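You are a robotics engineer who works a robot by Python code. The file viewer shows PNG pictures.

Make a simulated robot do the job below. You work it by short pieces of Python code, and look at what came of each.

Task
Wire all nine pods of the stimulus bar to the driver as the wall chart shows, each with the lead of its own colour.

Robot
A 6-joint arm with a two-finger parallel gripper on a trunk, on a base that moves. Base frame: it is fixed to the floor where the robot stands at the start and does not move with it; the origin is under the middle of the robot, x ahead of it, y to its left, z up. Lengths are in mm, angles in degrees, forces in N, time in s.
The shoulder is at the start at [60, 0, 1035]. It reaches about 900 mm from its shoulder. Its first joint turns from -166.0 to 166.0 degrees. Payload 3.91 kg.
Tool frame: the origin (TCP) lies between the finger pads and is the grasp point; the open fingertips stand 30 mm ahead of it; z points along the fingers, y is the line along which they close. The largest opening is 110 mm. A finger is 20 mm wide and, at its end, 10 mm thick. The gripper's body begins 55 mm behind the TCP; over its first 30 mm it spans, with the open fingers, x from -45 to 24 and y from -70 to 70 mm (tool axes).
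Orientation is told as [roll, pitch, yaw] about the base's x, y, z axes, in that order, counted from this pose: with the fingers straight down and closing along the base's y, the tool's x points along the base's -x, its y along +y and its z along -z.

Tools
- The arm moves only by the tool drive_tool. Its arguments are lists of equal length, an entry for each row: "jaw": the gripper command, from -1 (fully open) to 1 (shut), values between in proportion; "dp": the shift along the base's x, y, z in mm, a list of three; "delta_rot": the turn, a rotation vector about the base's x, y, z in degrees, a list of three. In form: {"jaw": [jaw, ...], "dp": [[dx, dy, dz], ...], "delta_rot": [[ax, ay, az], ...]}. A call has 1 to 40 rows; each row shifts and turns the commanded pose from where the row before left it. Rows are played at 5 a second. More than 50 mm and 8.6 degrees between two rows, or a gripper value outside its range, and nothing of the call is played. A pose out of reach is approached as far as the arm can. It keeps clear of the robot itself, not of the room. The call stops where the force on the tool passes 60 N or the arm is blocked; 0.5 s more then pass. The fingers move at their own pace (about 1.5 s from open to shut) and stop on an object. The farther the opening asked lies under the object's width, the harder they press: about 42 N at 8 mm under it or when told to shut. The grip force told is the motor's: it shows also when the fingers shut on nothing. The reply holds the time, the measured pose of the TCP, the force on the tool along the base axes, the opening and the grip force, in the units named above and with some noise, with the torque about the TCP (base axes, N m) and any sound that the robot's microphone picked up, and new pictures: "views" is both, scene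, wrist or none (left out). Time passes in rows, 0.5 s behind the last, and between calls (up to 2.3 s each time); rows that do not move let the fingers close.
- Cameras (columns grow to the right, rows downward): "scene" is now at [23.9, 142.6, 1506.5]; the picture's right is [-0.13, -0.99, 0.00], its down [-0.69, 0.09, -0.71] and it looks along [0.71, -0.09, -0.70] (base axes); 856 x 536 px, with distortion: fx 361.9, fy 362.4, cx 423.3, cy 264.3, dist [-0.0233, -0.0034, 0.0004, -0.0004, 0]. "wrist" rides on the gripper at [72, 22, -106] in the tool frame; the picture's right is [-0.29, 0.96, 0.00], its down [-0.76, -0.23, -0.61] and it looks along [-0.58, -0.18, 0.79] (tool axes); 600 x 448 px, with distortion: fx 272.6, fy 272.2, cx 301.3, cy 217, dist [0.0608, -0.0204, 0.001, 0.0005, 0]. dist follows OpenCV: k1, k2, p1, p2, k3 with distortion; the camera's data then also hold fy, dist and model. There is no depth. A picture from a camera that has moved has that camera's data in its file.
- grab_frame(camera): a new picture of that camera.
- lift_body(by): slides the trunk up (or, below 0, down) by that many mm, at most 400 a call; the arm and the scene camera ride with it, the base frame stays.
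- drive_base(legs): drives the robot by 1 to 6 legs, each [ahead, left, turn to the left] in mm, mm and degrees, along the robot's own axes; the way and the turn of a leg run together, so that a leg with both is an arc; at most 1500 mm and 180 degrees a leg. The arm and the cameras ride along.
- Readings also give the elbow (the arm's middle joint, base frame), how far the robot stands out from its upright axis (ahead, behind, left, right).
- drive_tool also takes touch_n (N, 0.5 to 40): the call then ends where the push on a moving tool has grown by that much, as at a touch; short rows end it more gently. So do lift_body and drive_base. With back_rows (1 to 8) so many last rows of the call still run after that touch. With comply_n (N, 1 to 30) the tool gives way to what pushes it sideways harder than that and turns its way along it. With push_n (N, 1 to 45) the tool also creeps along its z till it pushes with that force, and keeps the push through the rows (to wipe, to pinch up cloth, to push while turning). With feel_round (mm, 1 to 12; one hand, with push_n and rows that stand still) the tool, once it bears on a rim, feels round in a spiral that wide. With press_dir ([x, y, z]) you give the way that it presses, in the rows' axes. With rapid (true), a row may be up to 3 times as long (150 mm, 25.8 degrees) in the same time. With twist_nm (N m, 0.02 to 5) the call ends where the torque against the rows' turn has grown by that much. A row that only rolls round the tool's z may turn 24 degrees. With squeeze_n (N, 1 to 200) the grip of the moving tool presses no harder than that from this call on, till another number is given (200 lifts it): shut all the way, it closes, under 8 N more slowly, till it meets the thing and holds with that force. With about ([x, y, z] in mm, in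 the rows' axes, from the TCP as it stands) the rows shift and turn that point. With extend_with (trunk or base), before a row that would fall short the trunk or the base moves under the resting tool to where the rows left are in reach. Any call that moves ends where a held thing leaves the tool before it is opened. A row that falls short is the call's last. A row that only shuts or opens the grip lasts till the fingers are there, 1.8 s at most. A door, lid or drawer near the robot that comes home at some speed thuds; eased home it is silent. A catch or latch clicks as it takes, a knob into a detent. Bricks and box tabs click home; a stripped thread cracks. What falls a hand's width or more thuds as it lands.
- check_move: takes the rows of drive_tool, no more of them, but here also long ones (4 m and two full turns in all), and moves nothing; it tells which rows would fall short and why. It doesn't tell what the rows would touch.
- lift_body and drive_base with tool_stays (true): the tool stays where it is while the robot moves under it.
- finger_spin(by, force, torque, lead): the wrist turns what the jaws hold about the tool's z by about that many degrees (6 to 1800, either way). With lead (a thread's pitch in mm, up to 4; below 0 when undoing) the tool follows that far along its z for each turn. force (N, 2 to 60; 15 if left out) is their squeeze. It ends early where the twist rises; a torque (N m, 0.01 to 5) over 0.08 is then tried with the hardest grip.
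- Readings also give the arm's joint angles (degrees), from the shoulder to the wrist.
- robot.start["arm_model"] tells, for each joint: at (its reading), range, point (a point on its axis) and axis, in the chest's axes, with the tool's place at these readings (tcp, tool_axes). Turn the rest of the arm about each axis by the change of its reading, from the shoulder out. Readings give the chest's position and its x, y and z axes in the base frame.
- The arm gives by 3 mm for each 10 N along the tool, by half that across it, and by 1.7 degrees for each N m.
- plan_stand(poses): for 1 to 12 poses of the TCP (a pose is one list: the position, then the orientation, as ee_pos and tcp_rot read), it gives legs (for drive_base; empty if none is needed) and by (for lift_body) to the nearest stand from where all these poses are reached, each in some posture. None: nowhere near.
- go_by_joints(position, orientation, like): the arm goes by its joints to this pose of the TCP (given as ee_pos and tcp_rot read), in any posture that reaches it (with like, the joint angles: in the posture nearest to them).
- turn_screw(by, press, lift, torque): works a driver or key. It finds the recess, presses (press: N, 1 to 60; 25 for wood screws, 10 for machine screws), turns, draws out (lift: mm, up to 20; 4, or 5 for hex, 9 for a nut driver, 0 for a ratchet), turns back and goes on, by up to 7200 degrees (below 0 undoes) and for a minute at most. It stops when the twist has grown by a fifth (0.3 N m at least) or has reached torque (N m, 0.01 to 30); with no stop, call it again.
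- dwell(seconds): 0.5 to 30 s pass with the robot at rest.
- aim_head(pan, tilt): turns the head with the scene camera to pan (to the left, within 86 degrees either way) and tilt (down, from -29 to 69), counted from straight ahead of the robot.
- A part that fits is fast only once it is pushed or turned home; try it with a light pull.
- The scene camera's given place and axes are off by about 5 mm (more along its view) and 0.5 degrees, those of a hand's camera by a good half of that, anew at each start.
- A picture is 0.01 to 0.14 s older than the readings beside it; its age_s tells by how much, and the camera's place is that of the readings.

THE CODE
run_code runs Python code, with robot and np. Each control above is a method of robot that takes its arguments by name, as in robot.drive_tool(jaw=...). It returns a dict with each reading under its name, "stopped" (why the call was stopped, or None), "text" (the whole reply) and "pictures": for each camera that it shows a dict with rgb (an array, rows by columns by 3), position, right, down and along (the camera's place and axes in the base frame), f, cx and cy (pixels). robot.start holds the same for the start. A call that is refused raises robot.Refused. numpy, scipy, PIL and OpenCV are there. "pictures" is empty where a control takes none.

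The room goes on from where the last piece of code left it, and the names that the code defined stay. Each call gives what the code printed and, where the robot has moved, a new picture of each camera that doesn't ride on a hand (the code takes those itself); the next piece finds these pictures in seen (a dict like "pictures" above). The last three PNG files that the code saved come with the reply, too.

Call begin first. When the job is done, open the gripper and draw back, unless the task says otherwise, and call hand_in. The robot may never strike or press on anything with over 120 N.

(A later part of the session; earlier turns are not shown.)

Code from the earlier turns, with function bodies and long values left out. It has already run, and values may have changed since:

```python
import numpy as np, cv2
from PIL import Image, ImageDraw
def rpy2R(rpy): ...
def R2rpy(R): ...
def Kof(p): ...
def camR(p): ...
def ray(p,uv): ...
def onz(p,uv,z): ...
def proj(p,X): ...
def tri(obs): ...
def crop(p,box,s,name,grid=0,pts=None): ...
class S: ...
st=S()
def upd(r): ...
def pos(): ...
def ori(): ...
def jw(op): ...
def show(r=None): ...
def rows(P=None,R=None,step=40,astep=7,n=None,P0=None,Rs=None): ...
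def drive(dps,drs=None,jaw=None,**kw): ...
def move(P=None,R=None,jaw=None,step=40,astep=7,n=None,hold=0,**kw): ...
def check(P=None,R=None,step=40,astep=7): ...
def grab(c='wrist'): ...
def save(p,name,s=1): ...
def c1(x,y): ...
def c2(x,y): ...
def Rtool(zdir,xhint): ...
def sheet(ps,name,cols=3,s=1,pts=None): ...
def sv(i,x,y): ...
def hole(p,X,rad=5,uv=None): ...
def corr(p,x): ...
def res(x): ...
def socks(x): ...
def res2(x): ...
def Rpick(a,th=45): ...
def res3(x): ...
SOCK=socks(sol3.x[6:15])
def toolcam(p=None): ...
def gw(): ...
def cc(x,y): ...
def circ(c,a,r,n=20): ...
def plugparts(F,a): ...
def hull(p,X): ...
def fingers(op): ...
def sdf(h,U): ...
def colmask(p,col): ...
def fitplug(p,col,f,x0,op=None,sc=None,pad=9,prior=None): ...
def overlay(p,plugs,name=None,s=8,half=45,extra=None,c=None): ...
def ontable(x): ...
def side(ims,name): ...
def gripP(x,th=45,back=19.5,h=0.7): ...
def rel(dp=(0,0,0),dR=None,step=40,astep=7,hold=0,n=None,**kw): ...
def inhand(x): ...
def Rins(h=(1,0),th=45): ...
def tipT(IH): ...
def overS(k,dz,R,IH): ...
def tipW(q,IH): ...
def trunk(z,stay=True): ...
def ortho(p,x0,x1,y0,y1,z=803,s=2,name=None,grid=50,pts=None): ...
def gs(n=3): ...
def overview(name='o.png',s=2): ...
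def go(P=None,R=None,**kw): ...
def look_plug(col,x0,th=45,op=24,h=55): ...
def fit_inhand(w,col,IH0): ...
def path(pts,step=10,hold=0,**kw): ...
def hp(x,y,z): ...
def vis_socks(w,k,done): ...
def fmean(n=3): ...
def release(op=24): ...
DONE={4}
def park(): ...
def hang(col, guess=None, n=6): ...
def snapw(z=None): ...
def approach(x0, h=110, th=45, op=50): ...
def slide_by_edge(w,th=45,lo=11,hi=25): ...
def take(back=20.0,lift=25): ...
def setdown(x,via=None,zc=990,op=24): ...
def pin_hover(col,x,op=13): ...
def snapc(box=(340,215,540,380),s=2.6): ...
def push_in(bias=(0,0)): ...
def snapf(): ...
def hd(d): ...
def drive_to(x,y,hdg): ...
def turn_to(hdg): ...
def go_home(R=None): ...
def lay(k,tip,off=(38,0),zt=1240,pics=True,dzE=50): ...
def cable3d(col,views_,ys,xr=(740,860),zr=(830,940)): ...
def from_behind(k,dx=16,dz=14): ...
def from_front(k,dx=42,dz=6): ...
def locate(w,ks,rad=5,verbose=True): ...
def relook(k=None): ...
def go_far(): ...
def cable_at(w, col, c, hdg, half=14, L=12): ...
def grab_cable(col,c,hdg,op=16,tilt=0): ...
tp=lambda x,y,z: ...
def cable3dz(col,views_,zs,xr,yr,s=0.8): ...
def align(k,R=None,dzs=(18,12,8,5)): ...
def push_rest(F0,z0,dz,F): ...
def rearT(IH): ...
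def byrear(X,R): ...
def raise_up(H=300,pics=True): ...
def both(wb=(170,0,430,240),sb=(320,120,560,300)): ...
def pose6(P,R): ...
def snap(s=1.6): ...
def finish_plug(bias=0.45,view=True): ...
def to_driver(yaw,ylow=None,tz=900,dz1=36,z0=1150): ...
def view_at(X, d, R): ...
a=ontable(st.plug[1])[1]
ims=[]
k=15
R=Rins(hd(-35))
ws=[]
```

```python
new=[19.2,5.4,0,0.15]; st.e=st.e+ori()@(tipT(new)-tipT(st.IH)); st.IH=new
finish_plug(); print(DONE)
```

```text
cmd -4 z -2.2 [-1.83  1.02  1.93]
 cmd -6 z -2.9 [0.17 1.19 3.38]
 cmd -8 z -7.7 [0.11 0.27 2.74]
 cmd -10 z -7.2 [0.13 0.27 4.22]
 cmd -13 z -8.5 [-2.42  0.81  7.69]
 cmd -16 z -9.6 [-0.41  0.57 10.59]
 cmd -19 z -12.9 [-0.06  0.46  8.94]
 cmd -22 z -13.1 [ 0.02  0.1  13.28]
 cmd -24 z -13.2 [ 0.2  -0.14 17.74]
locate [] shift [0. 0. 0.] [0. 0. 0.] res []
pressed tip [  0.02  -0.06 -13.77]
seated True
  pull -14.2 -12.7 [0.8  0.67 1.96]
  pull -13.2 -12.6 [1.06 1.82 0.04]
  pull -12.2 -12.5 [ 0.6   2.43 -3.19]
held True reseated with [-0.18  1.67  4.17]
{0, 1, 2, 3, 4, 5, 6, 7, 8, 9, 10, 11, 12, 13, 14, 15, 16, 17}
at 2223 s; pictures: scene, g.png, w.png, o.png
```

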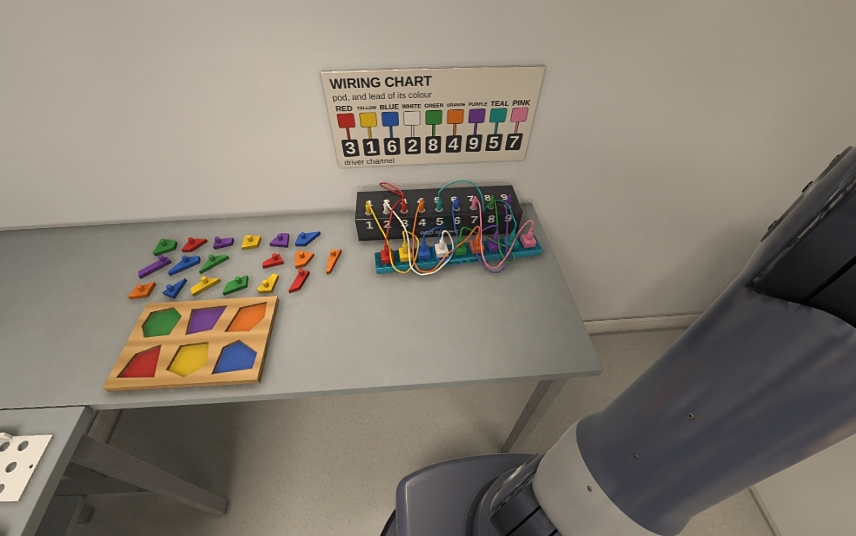

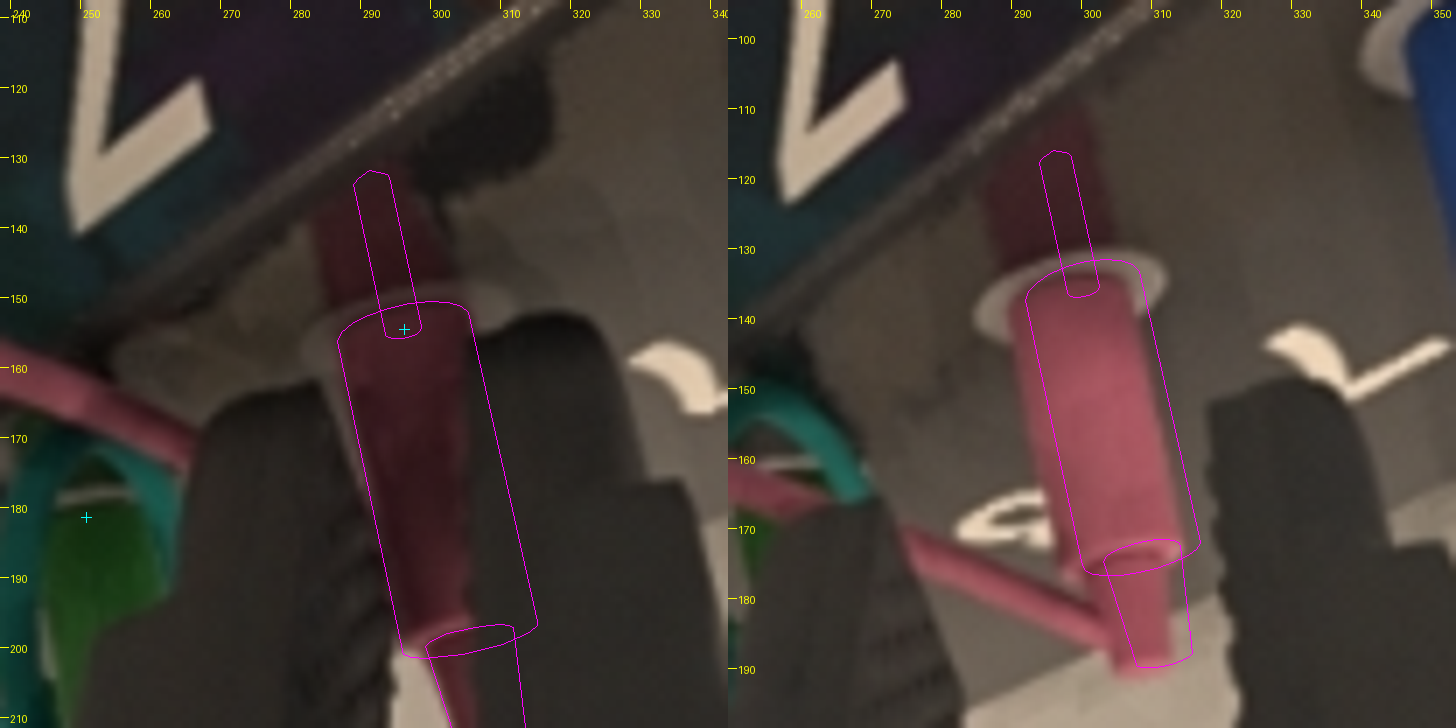

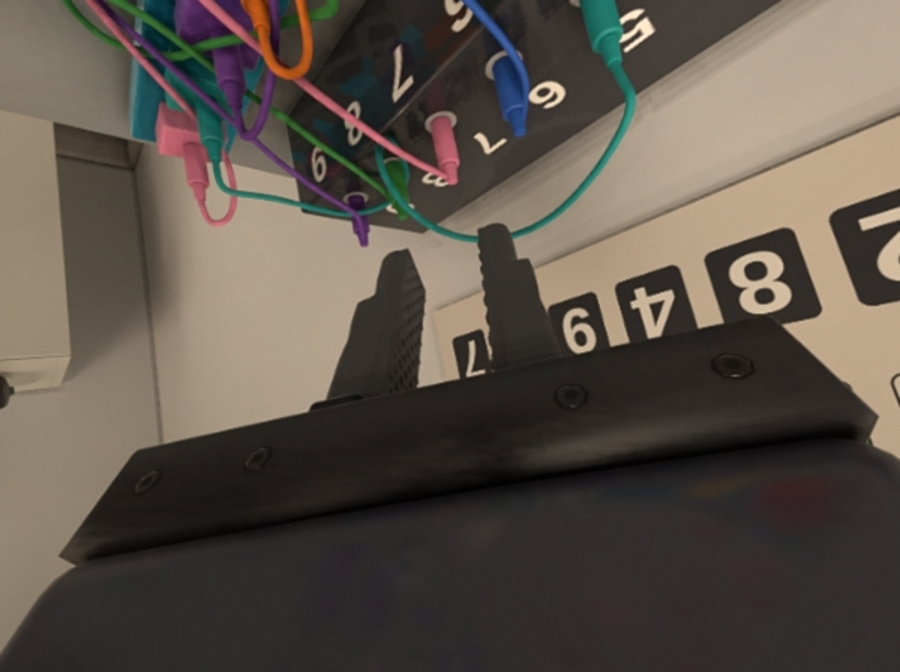

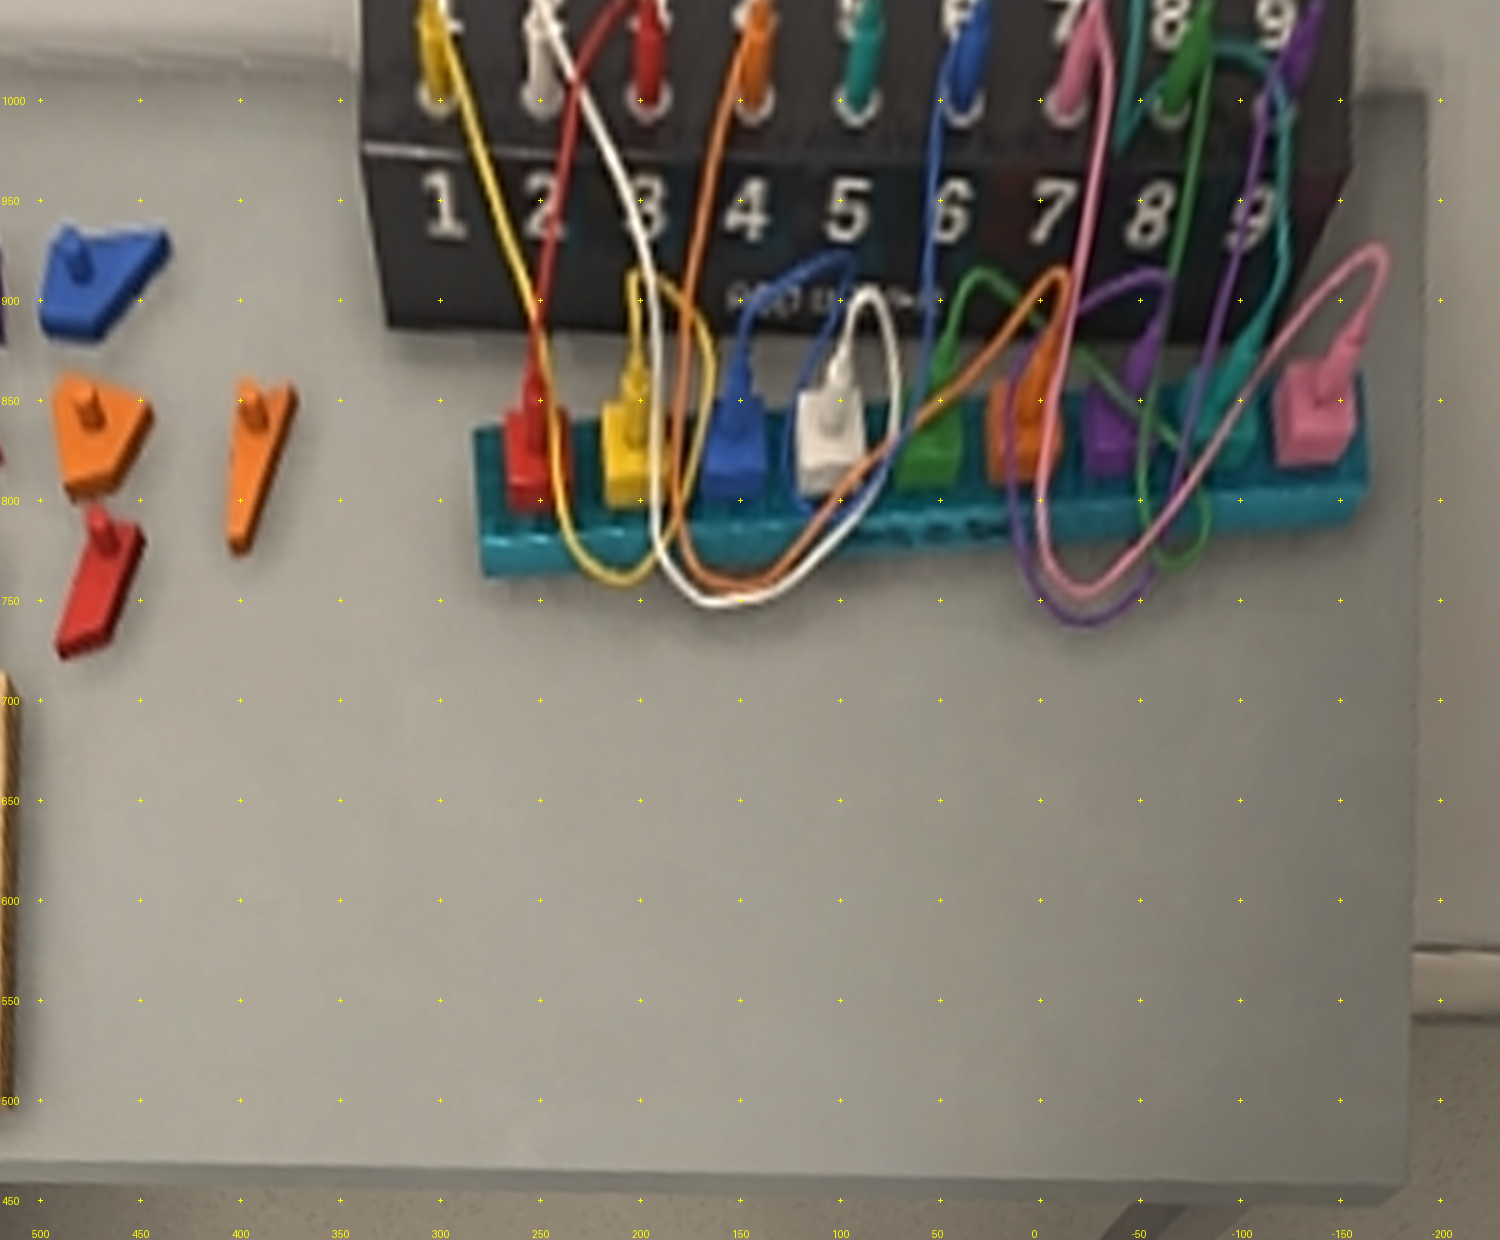

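```python
def avgw(n=3):
    ws=[gw() for i in range(n)]; w=ws[-1]; w['rgb']=np.mean([g['rgb'] for g in ws],0).astype(np.uint8); w['position']=np.mean([g['position'] for g in ws],0); return w
def tile(w,k,s=7,hw=20,hh=34):
    u,v=proj(w,SOCK[k]+[0,0,15]); u,v=int(round(u)),int(round(v)); im=Image.fromarray(w['rgb']).crop((u-hw,v-hh,u+hw,v+hh)).resize((2*hw*s,2*hh*s),Image.BICUBIC)
    d=ImageDraw.Draw(im); t=np.linspace(0,2*np.pi,30)
    for z in (0,26):
        uv=proj(w,SOCK[k]+np.c_[5.5*np.cos(t),5.5*np.sin(t),np.full(30,z)])
        for a,b in uv: x,y=(a+0.5-u+hw)*s,(b+0.5-v+hh)*s; d.ellipse([x-1,y-1,x+1,y+1],fill=(0,255,255))
    return im.rotate(180)
def grid(ims,name,n=5):
    W,H=ims[0].size; out=Image.new('RGB',(W*n,H*((len(ims)+n-1)//n)))
    for i,m in enumerate(ims): out.paste(m,(W*(i%n),H*(i//n)))
    out.save(name)
go([600,-80,1060],Rins(th=85),jaw=jw(100)); trunk(900); R=Rins(); T={}
go([780,-82,1020],R,step=20)
for k in range(17,8,-1):
    go([835,SOCK[k][1]-8,985],R,step=15,hold=4); T[k]=avgw()
print(st.r['force']); grid([tile(T[k],k) for k in range(9,18)],'g.png')
```

```text
[-0.3, -0.5, 0.1]
at 2246 s; pictures: scene, g.png
```

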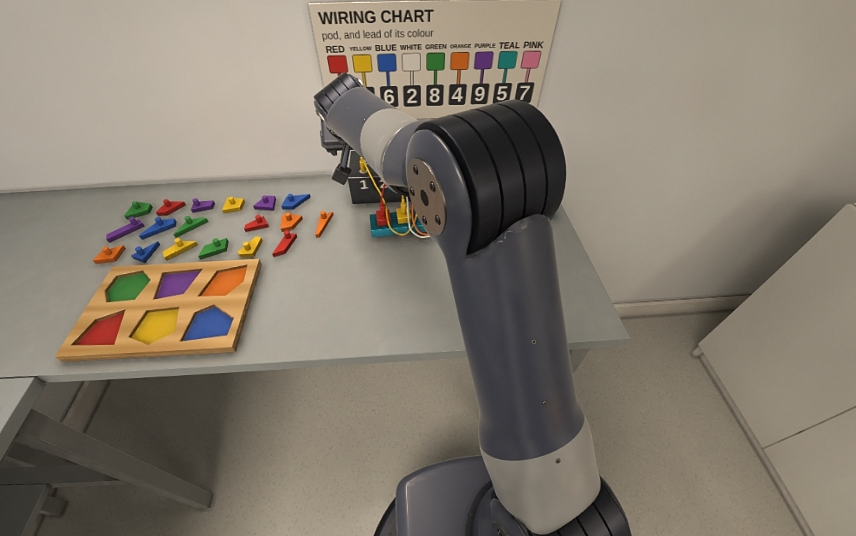

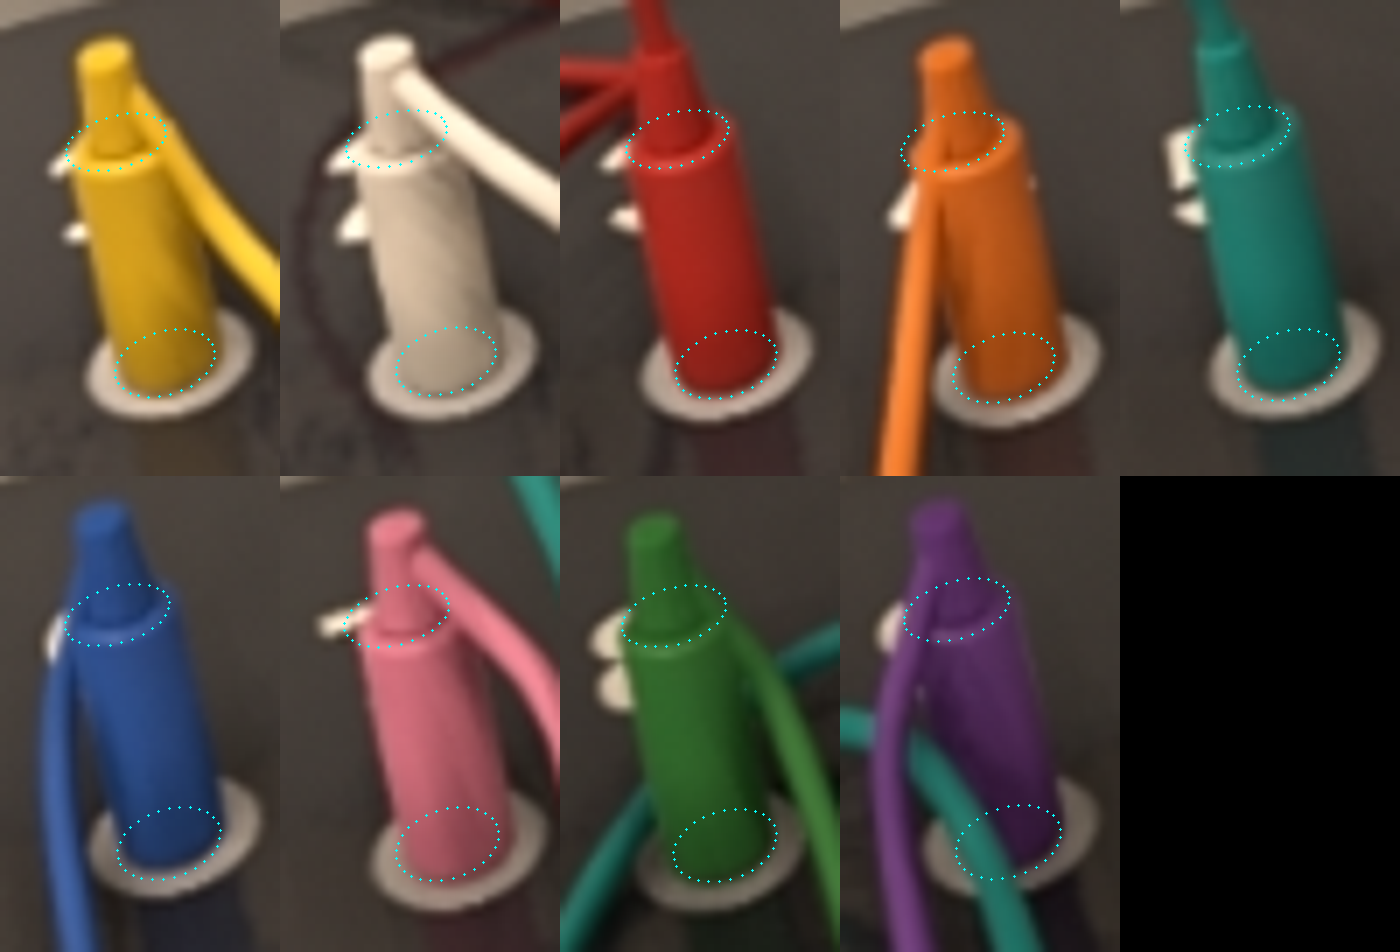

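```python
go([720,SOCK[0][1]-8,990],R,step=15); trunk(835)
for k in range(9):
    go([SOCK[k][0]-68,SOCK[k][1]-8,947],R,step=15,hold=4); T[k]=avgw()
print(st.r['force']); grid([tile(T[k],k) for k in range(9)],'g.png')
park(); drive([[0,0,0]]*3,jaw=-1); upd(robot.dwell(seconds=5))
p=gs(5); crop(p,(310,55,570,295),5,'s.png'); show()
```

```text
[1.2, 0.5, -0.1]
t 2280.1 pos [400.9, -299.2, 1083.2] rot [0.4, 0.1, 0.2] F [0.1, 1.1, -0.4] T [0.0, 0.0, 0.0] op 110.1 gf 0.0 stop None q [60.8, 20.4, 0.0, 81.1, 0.1, 78.9, -61.4] []
at 2280 s; pictures: scene, g.png, s.png
```

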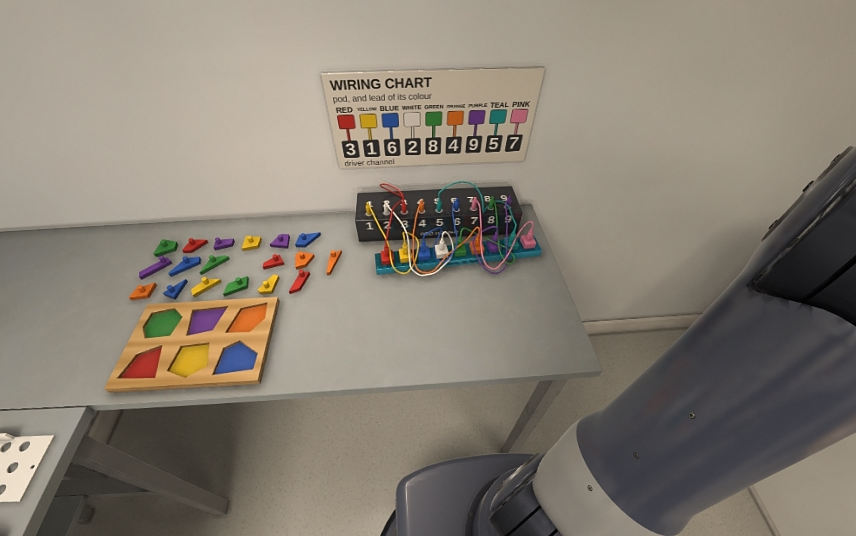

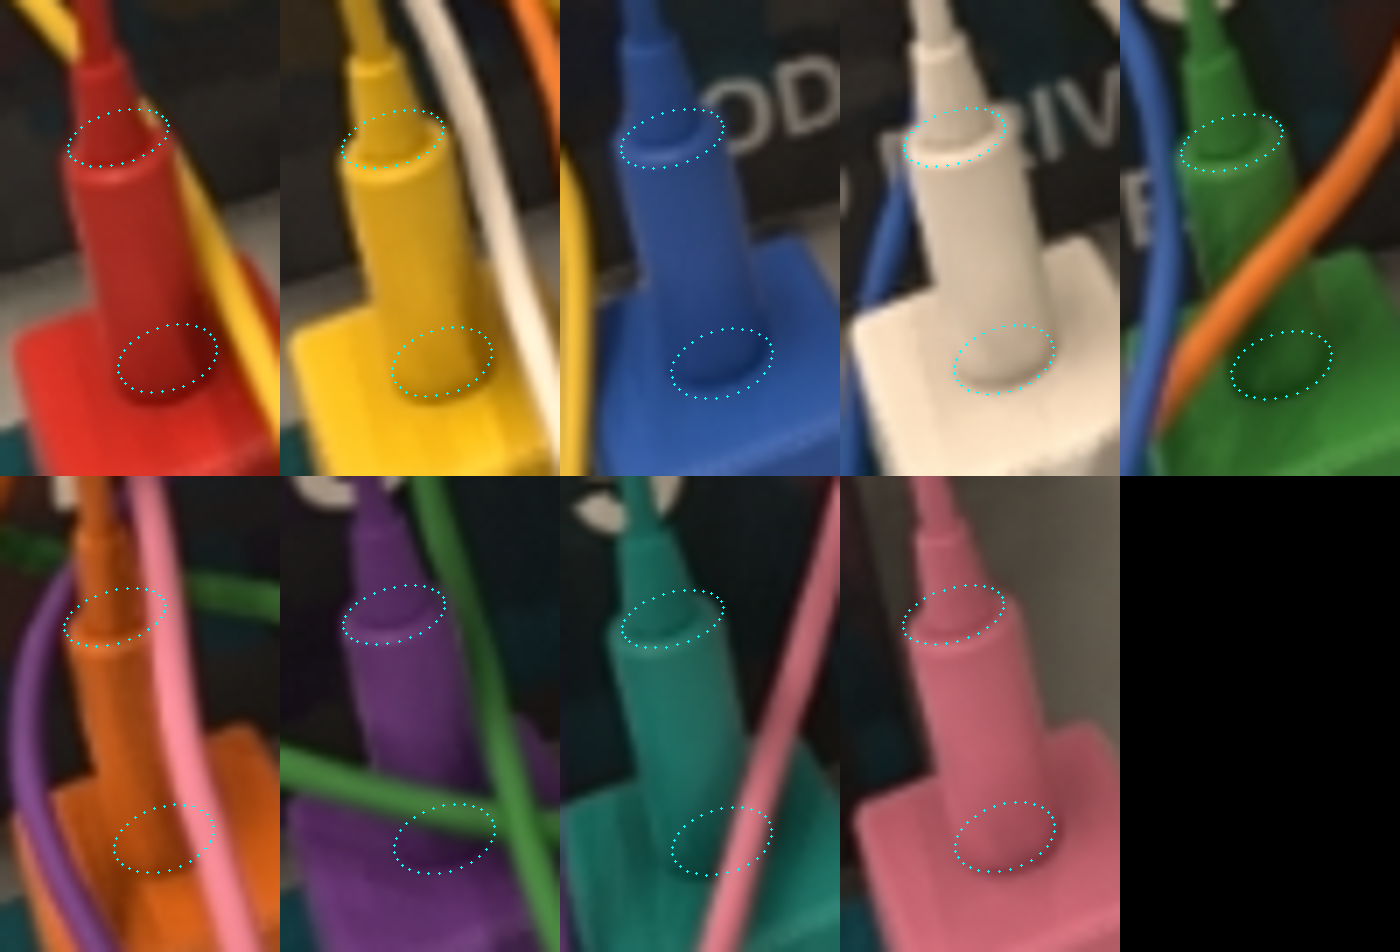

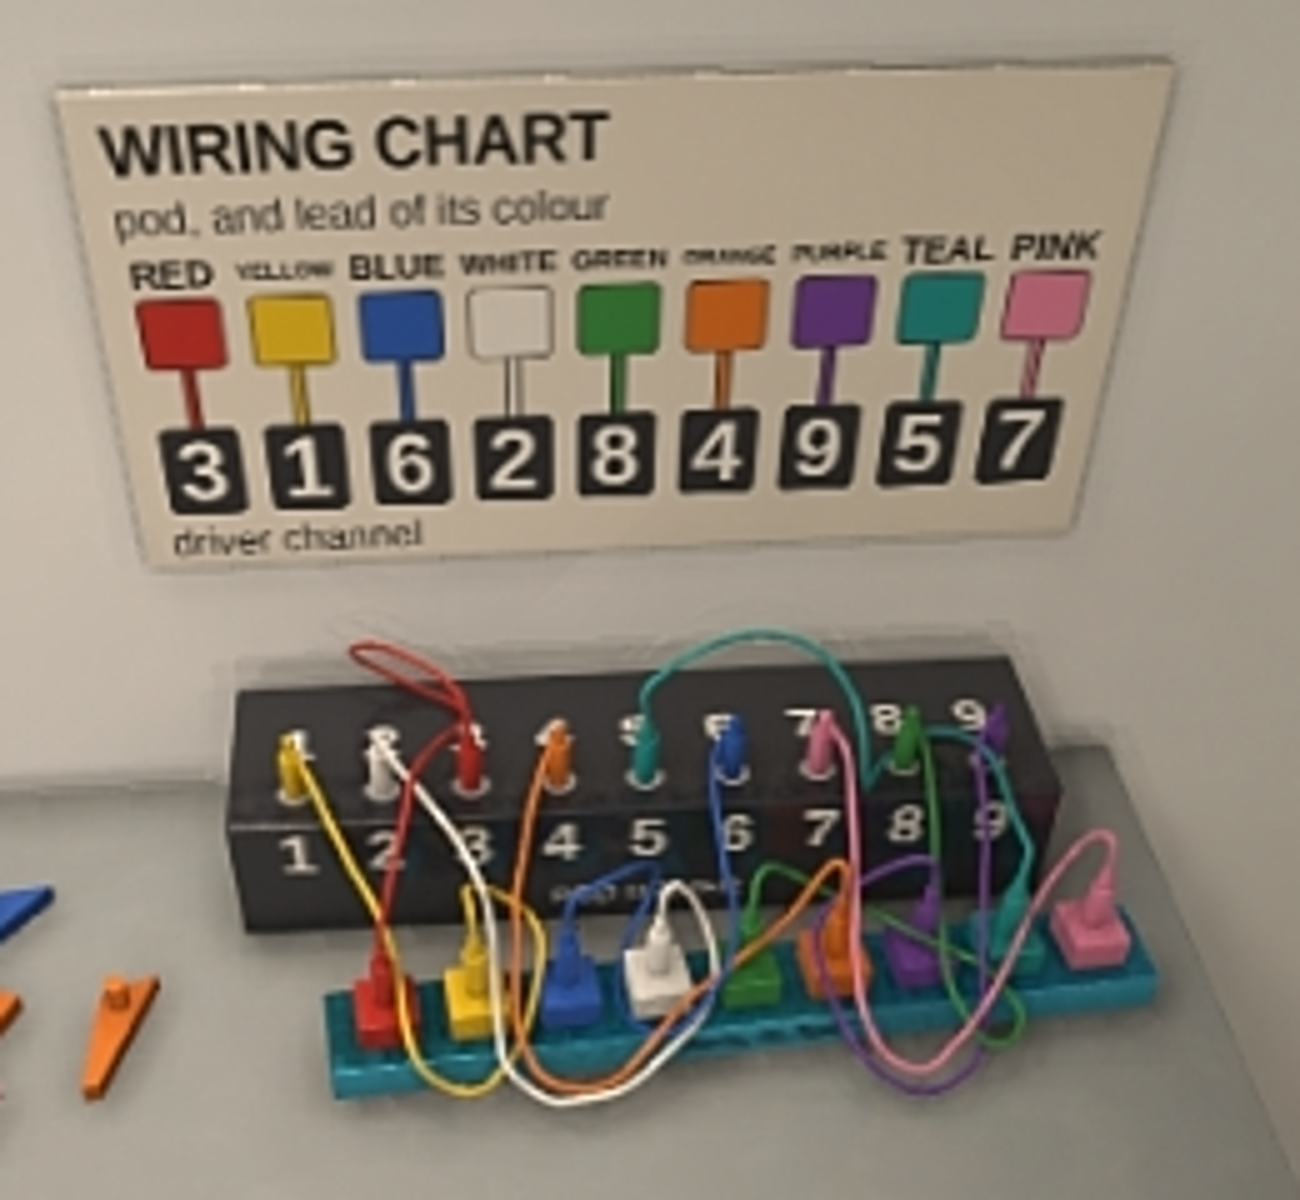

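Request:
hand_in()

```text
Handed in.
```

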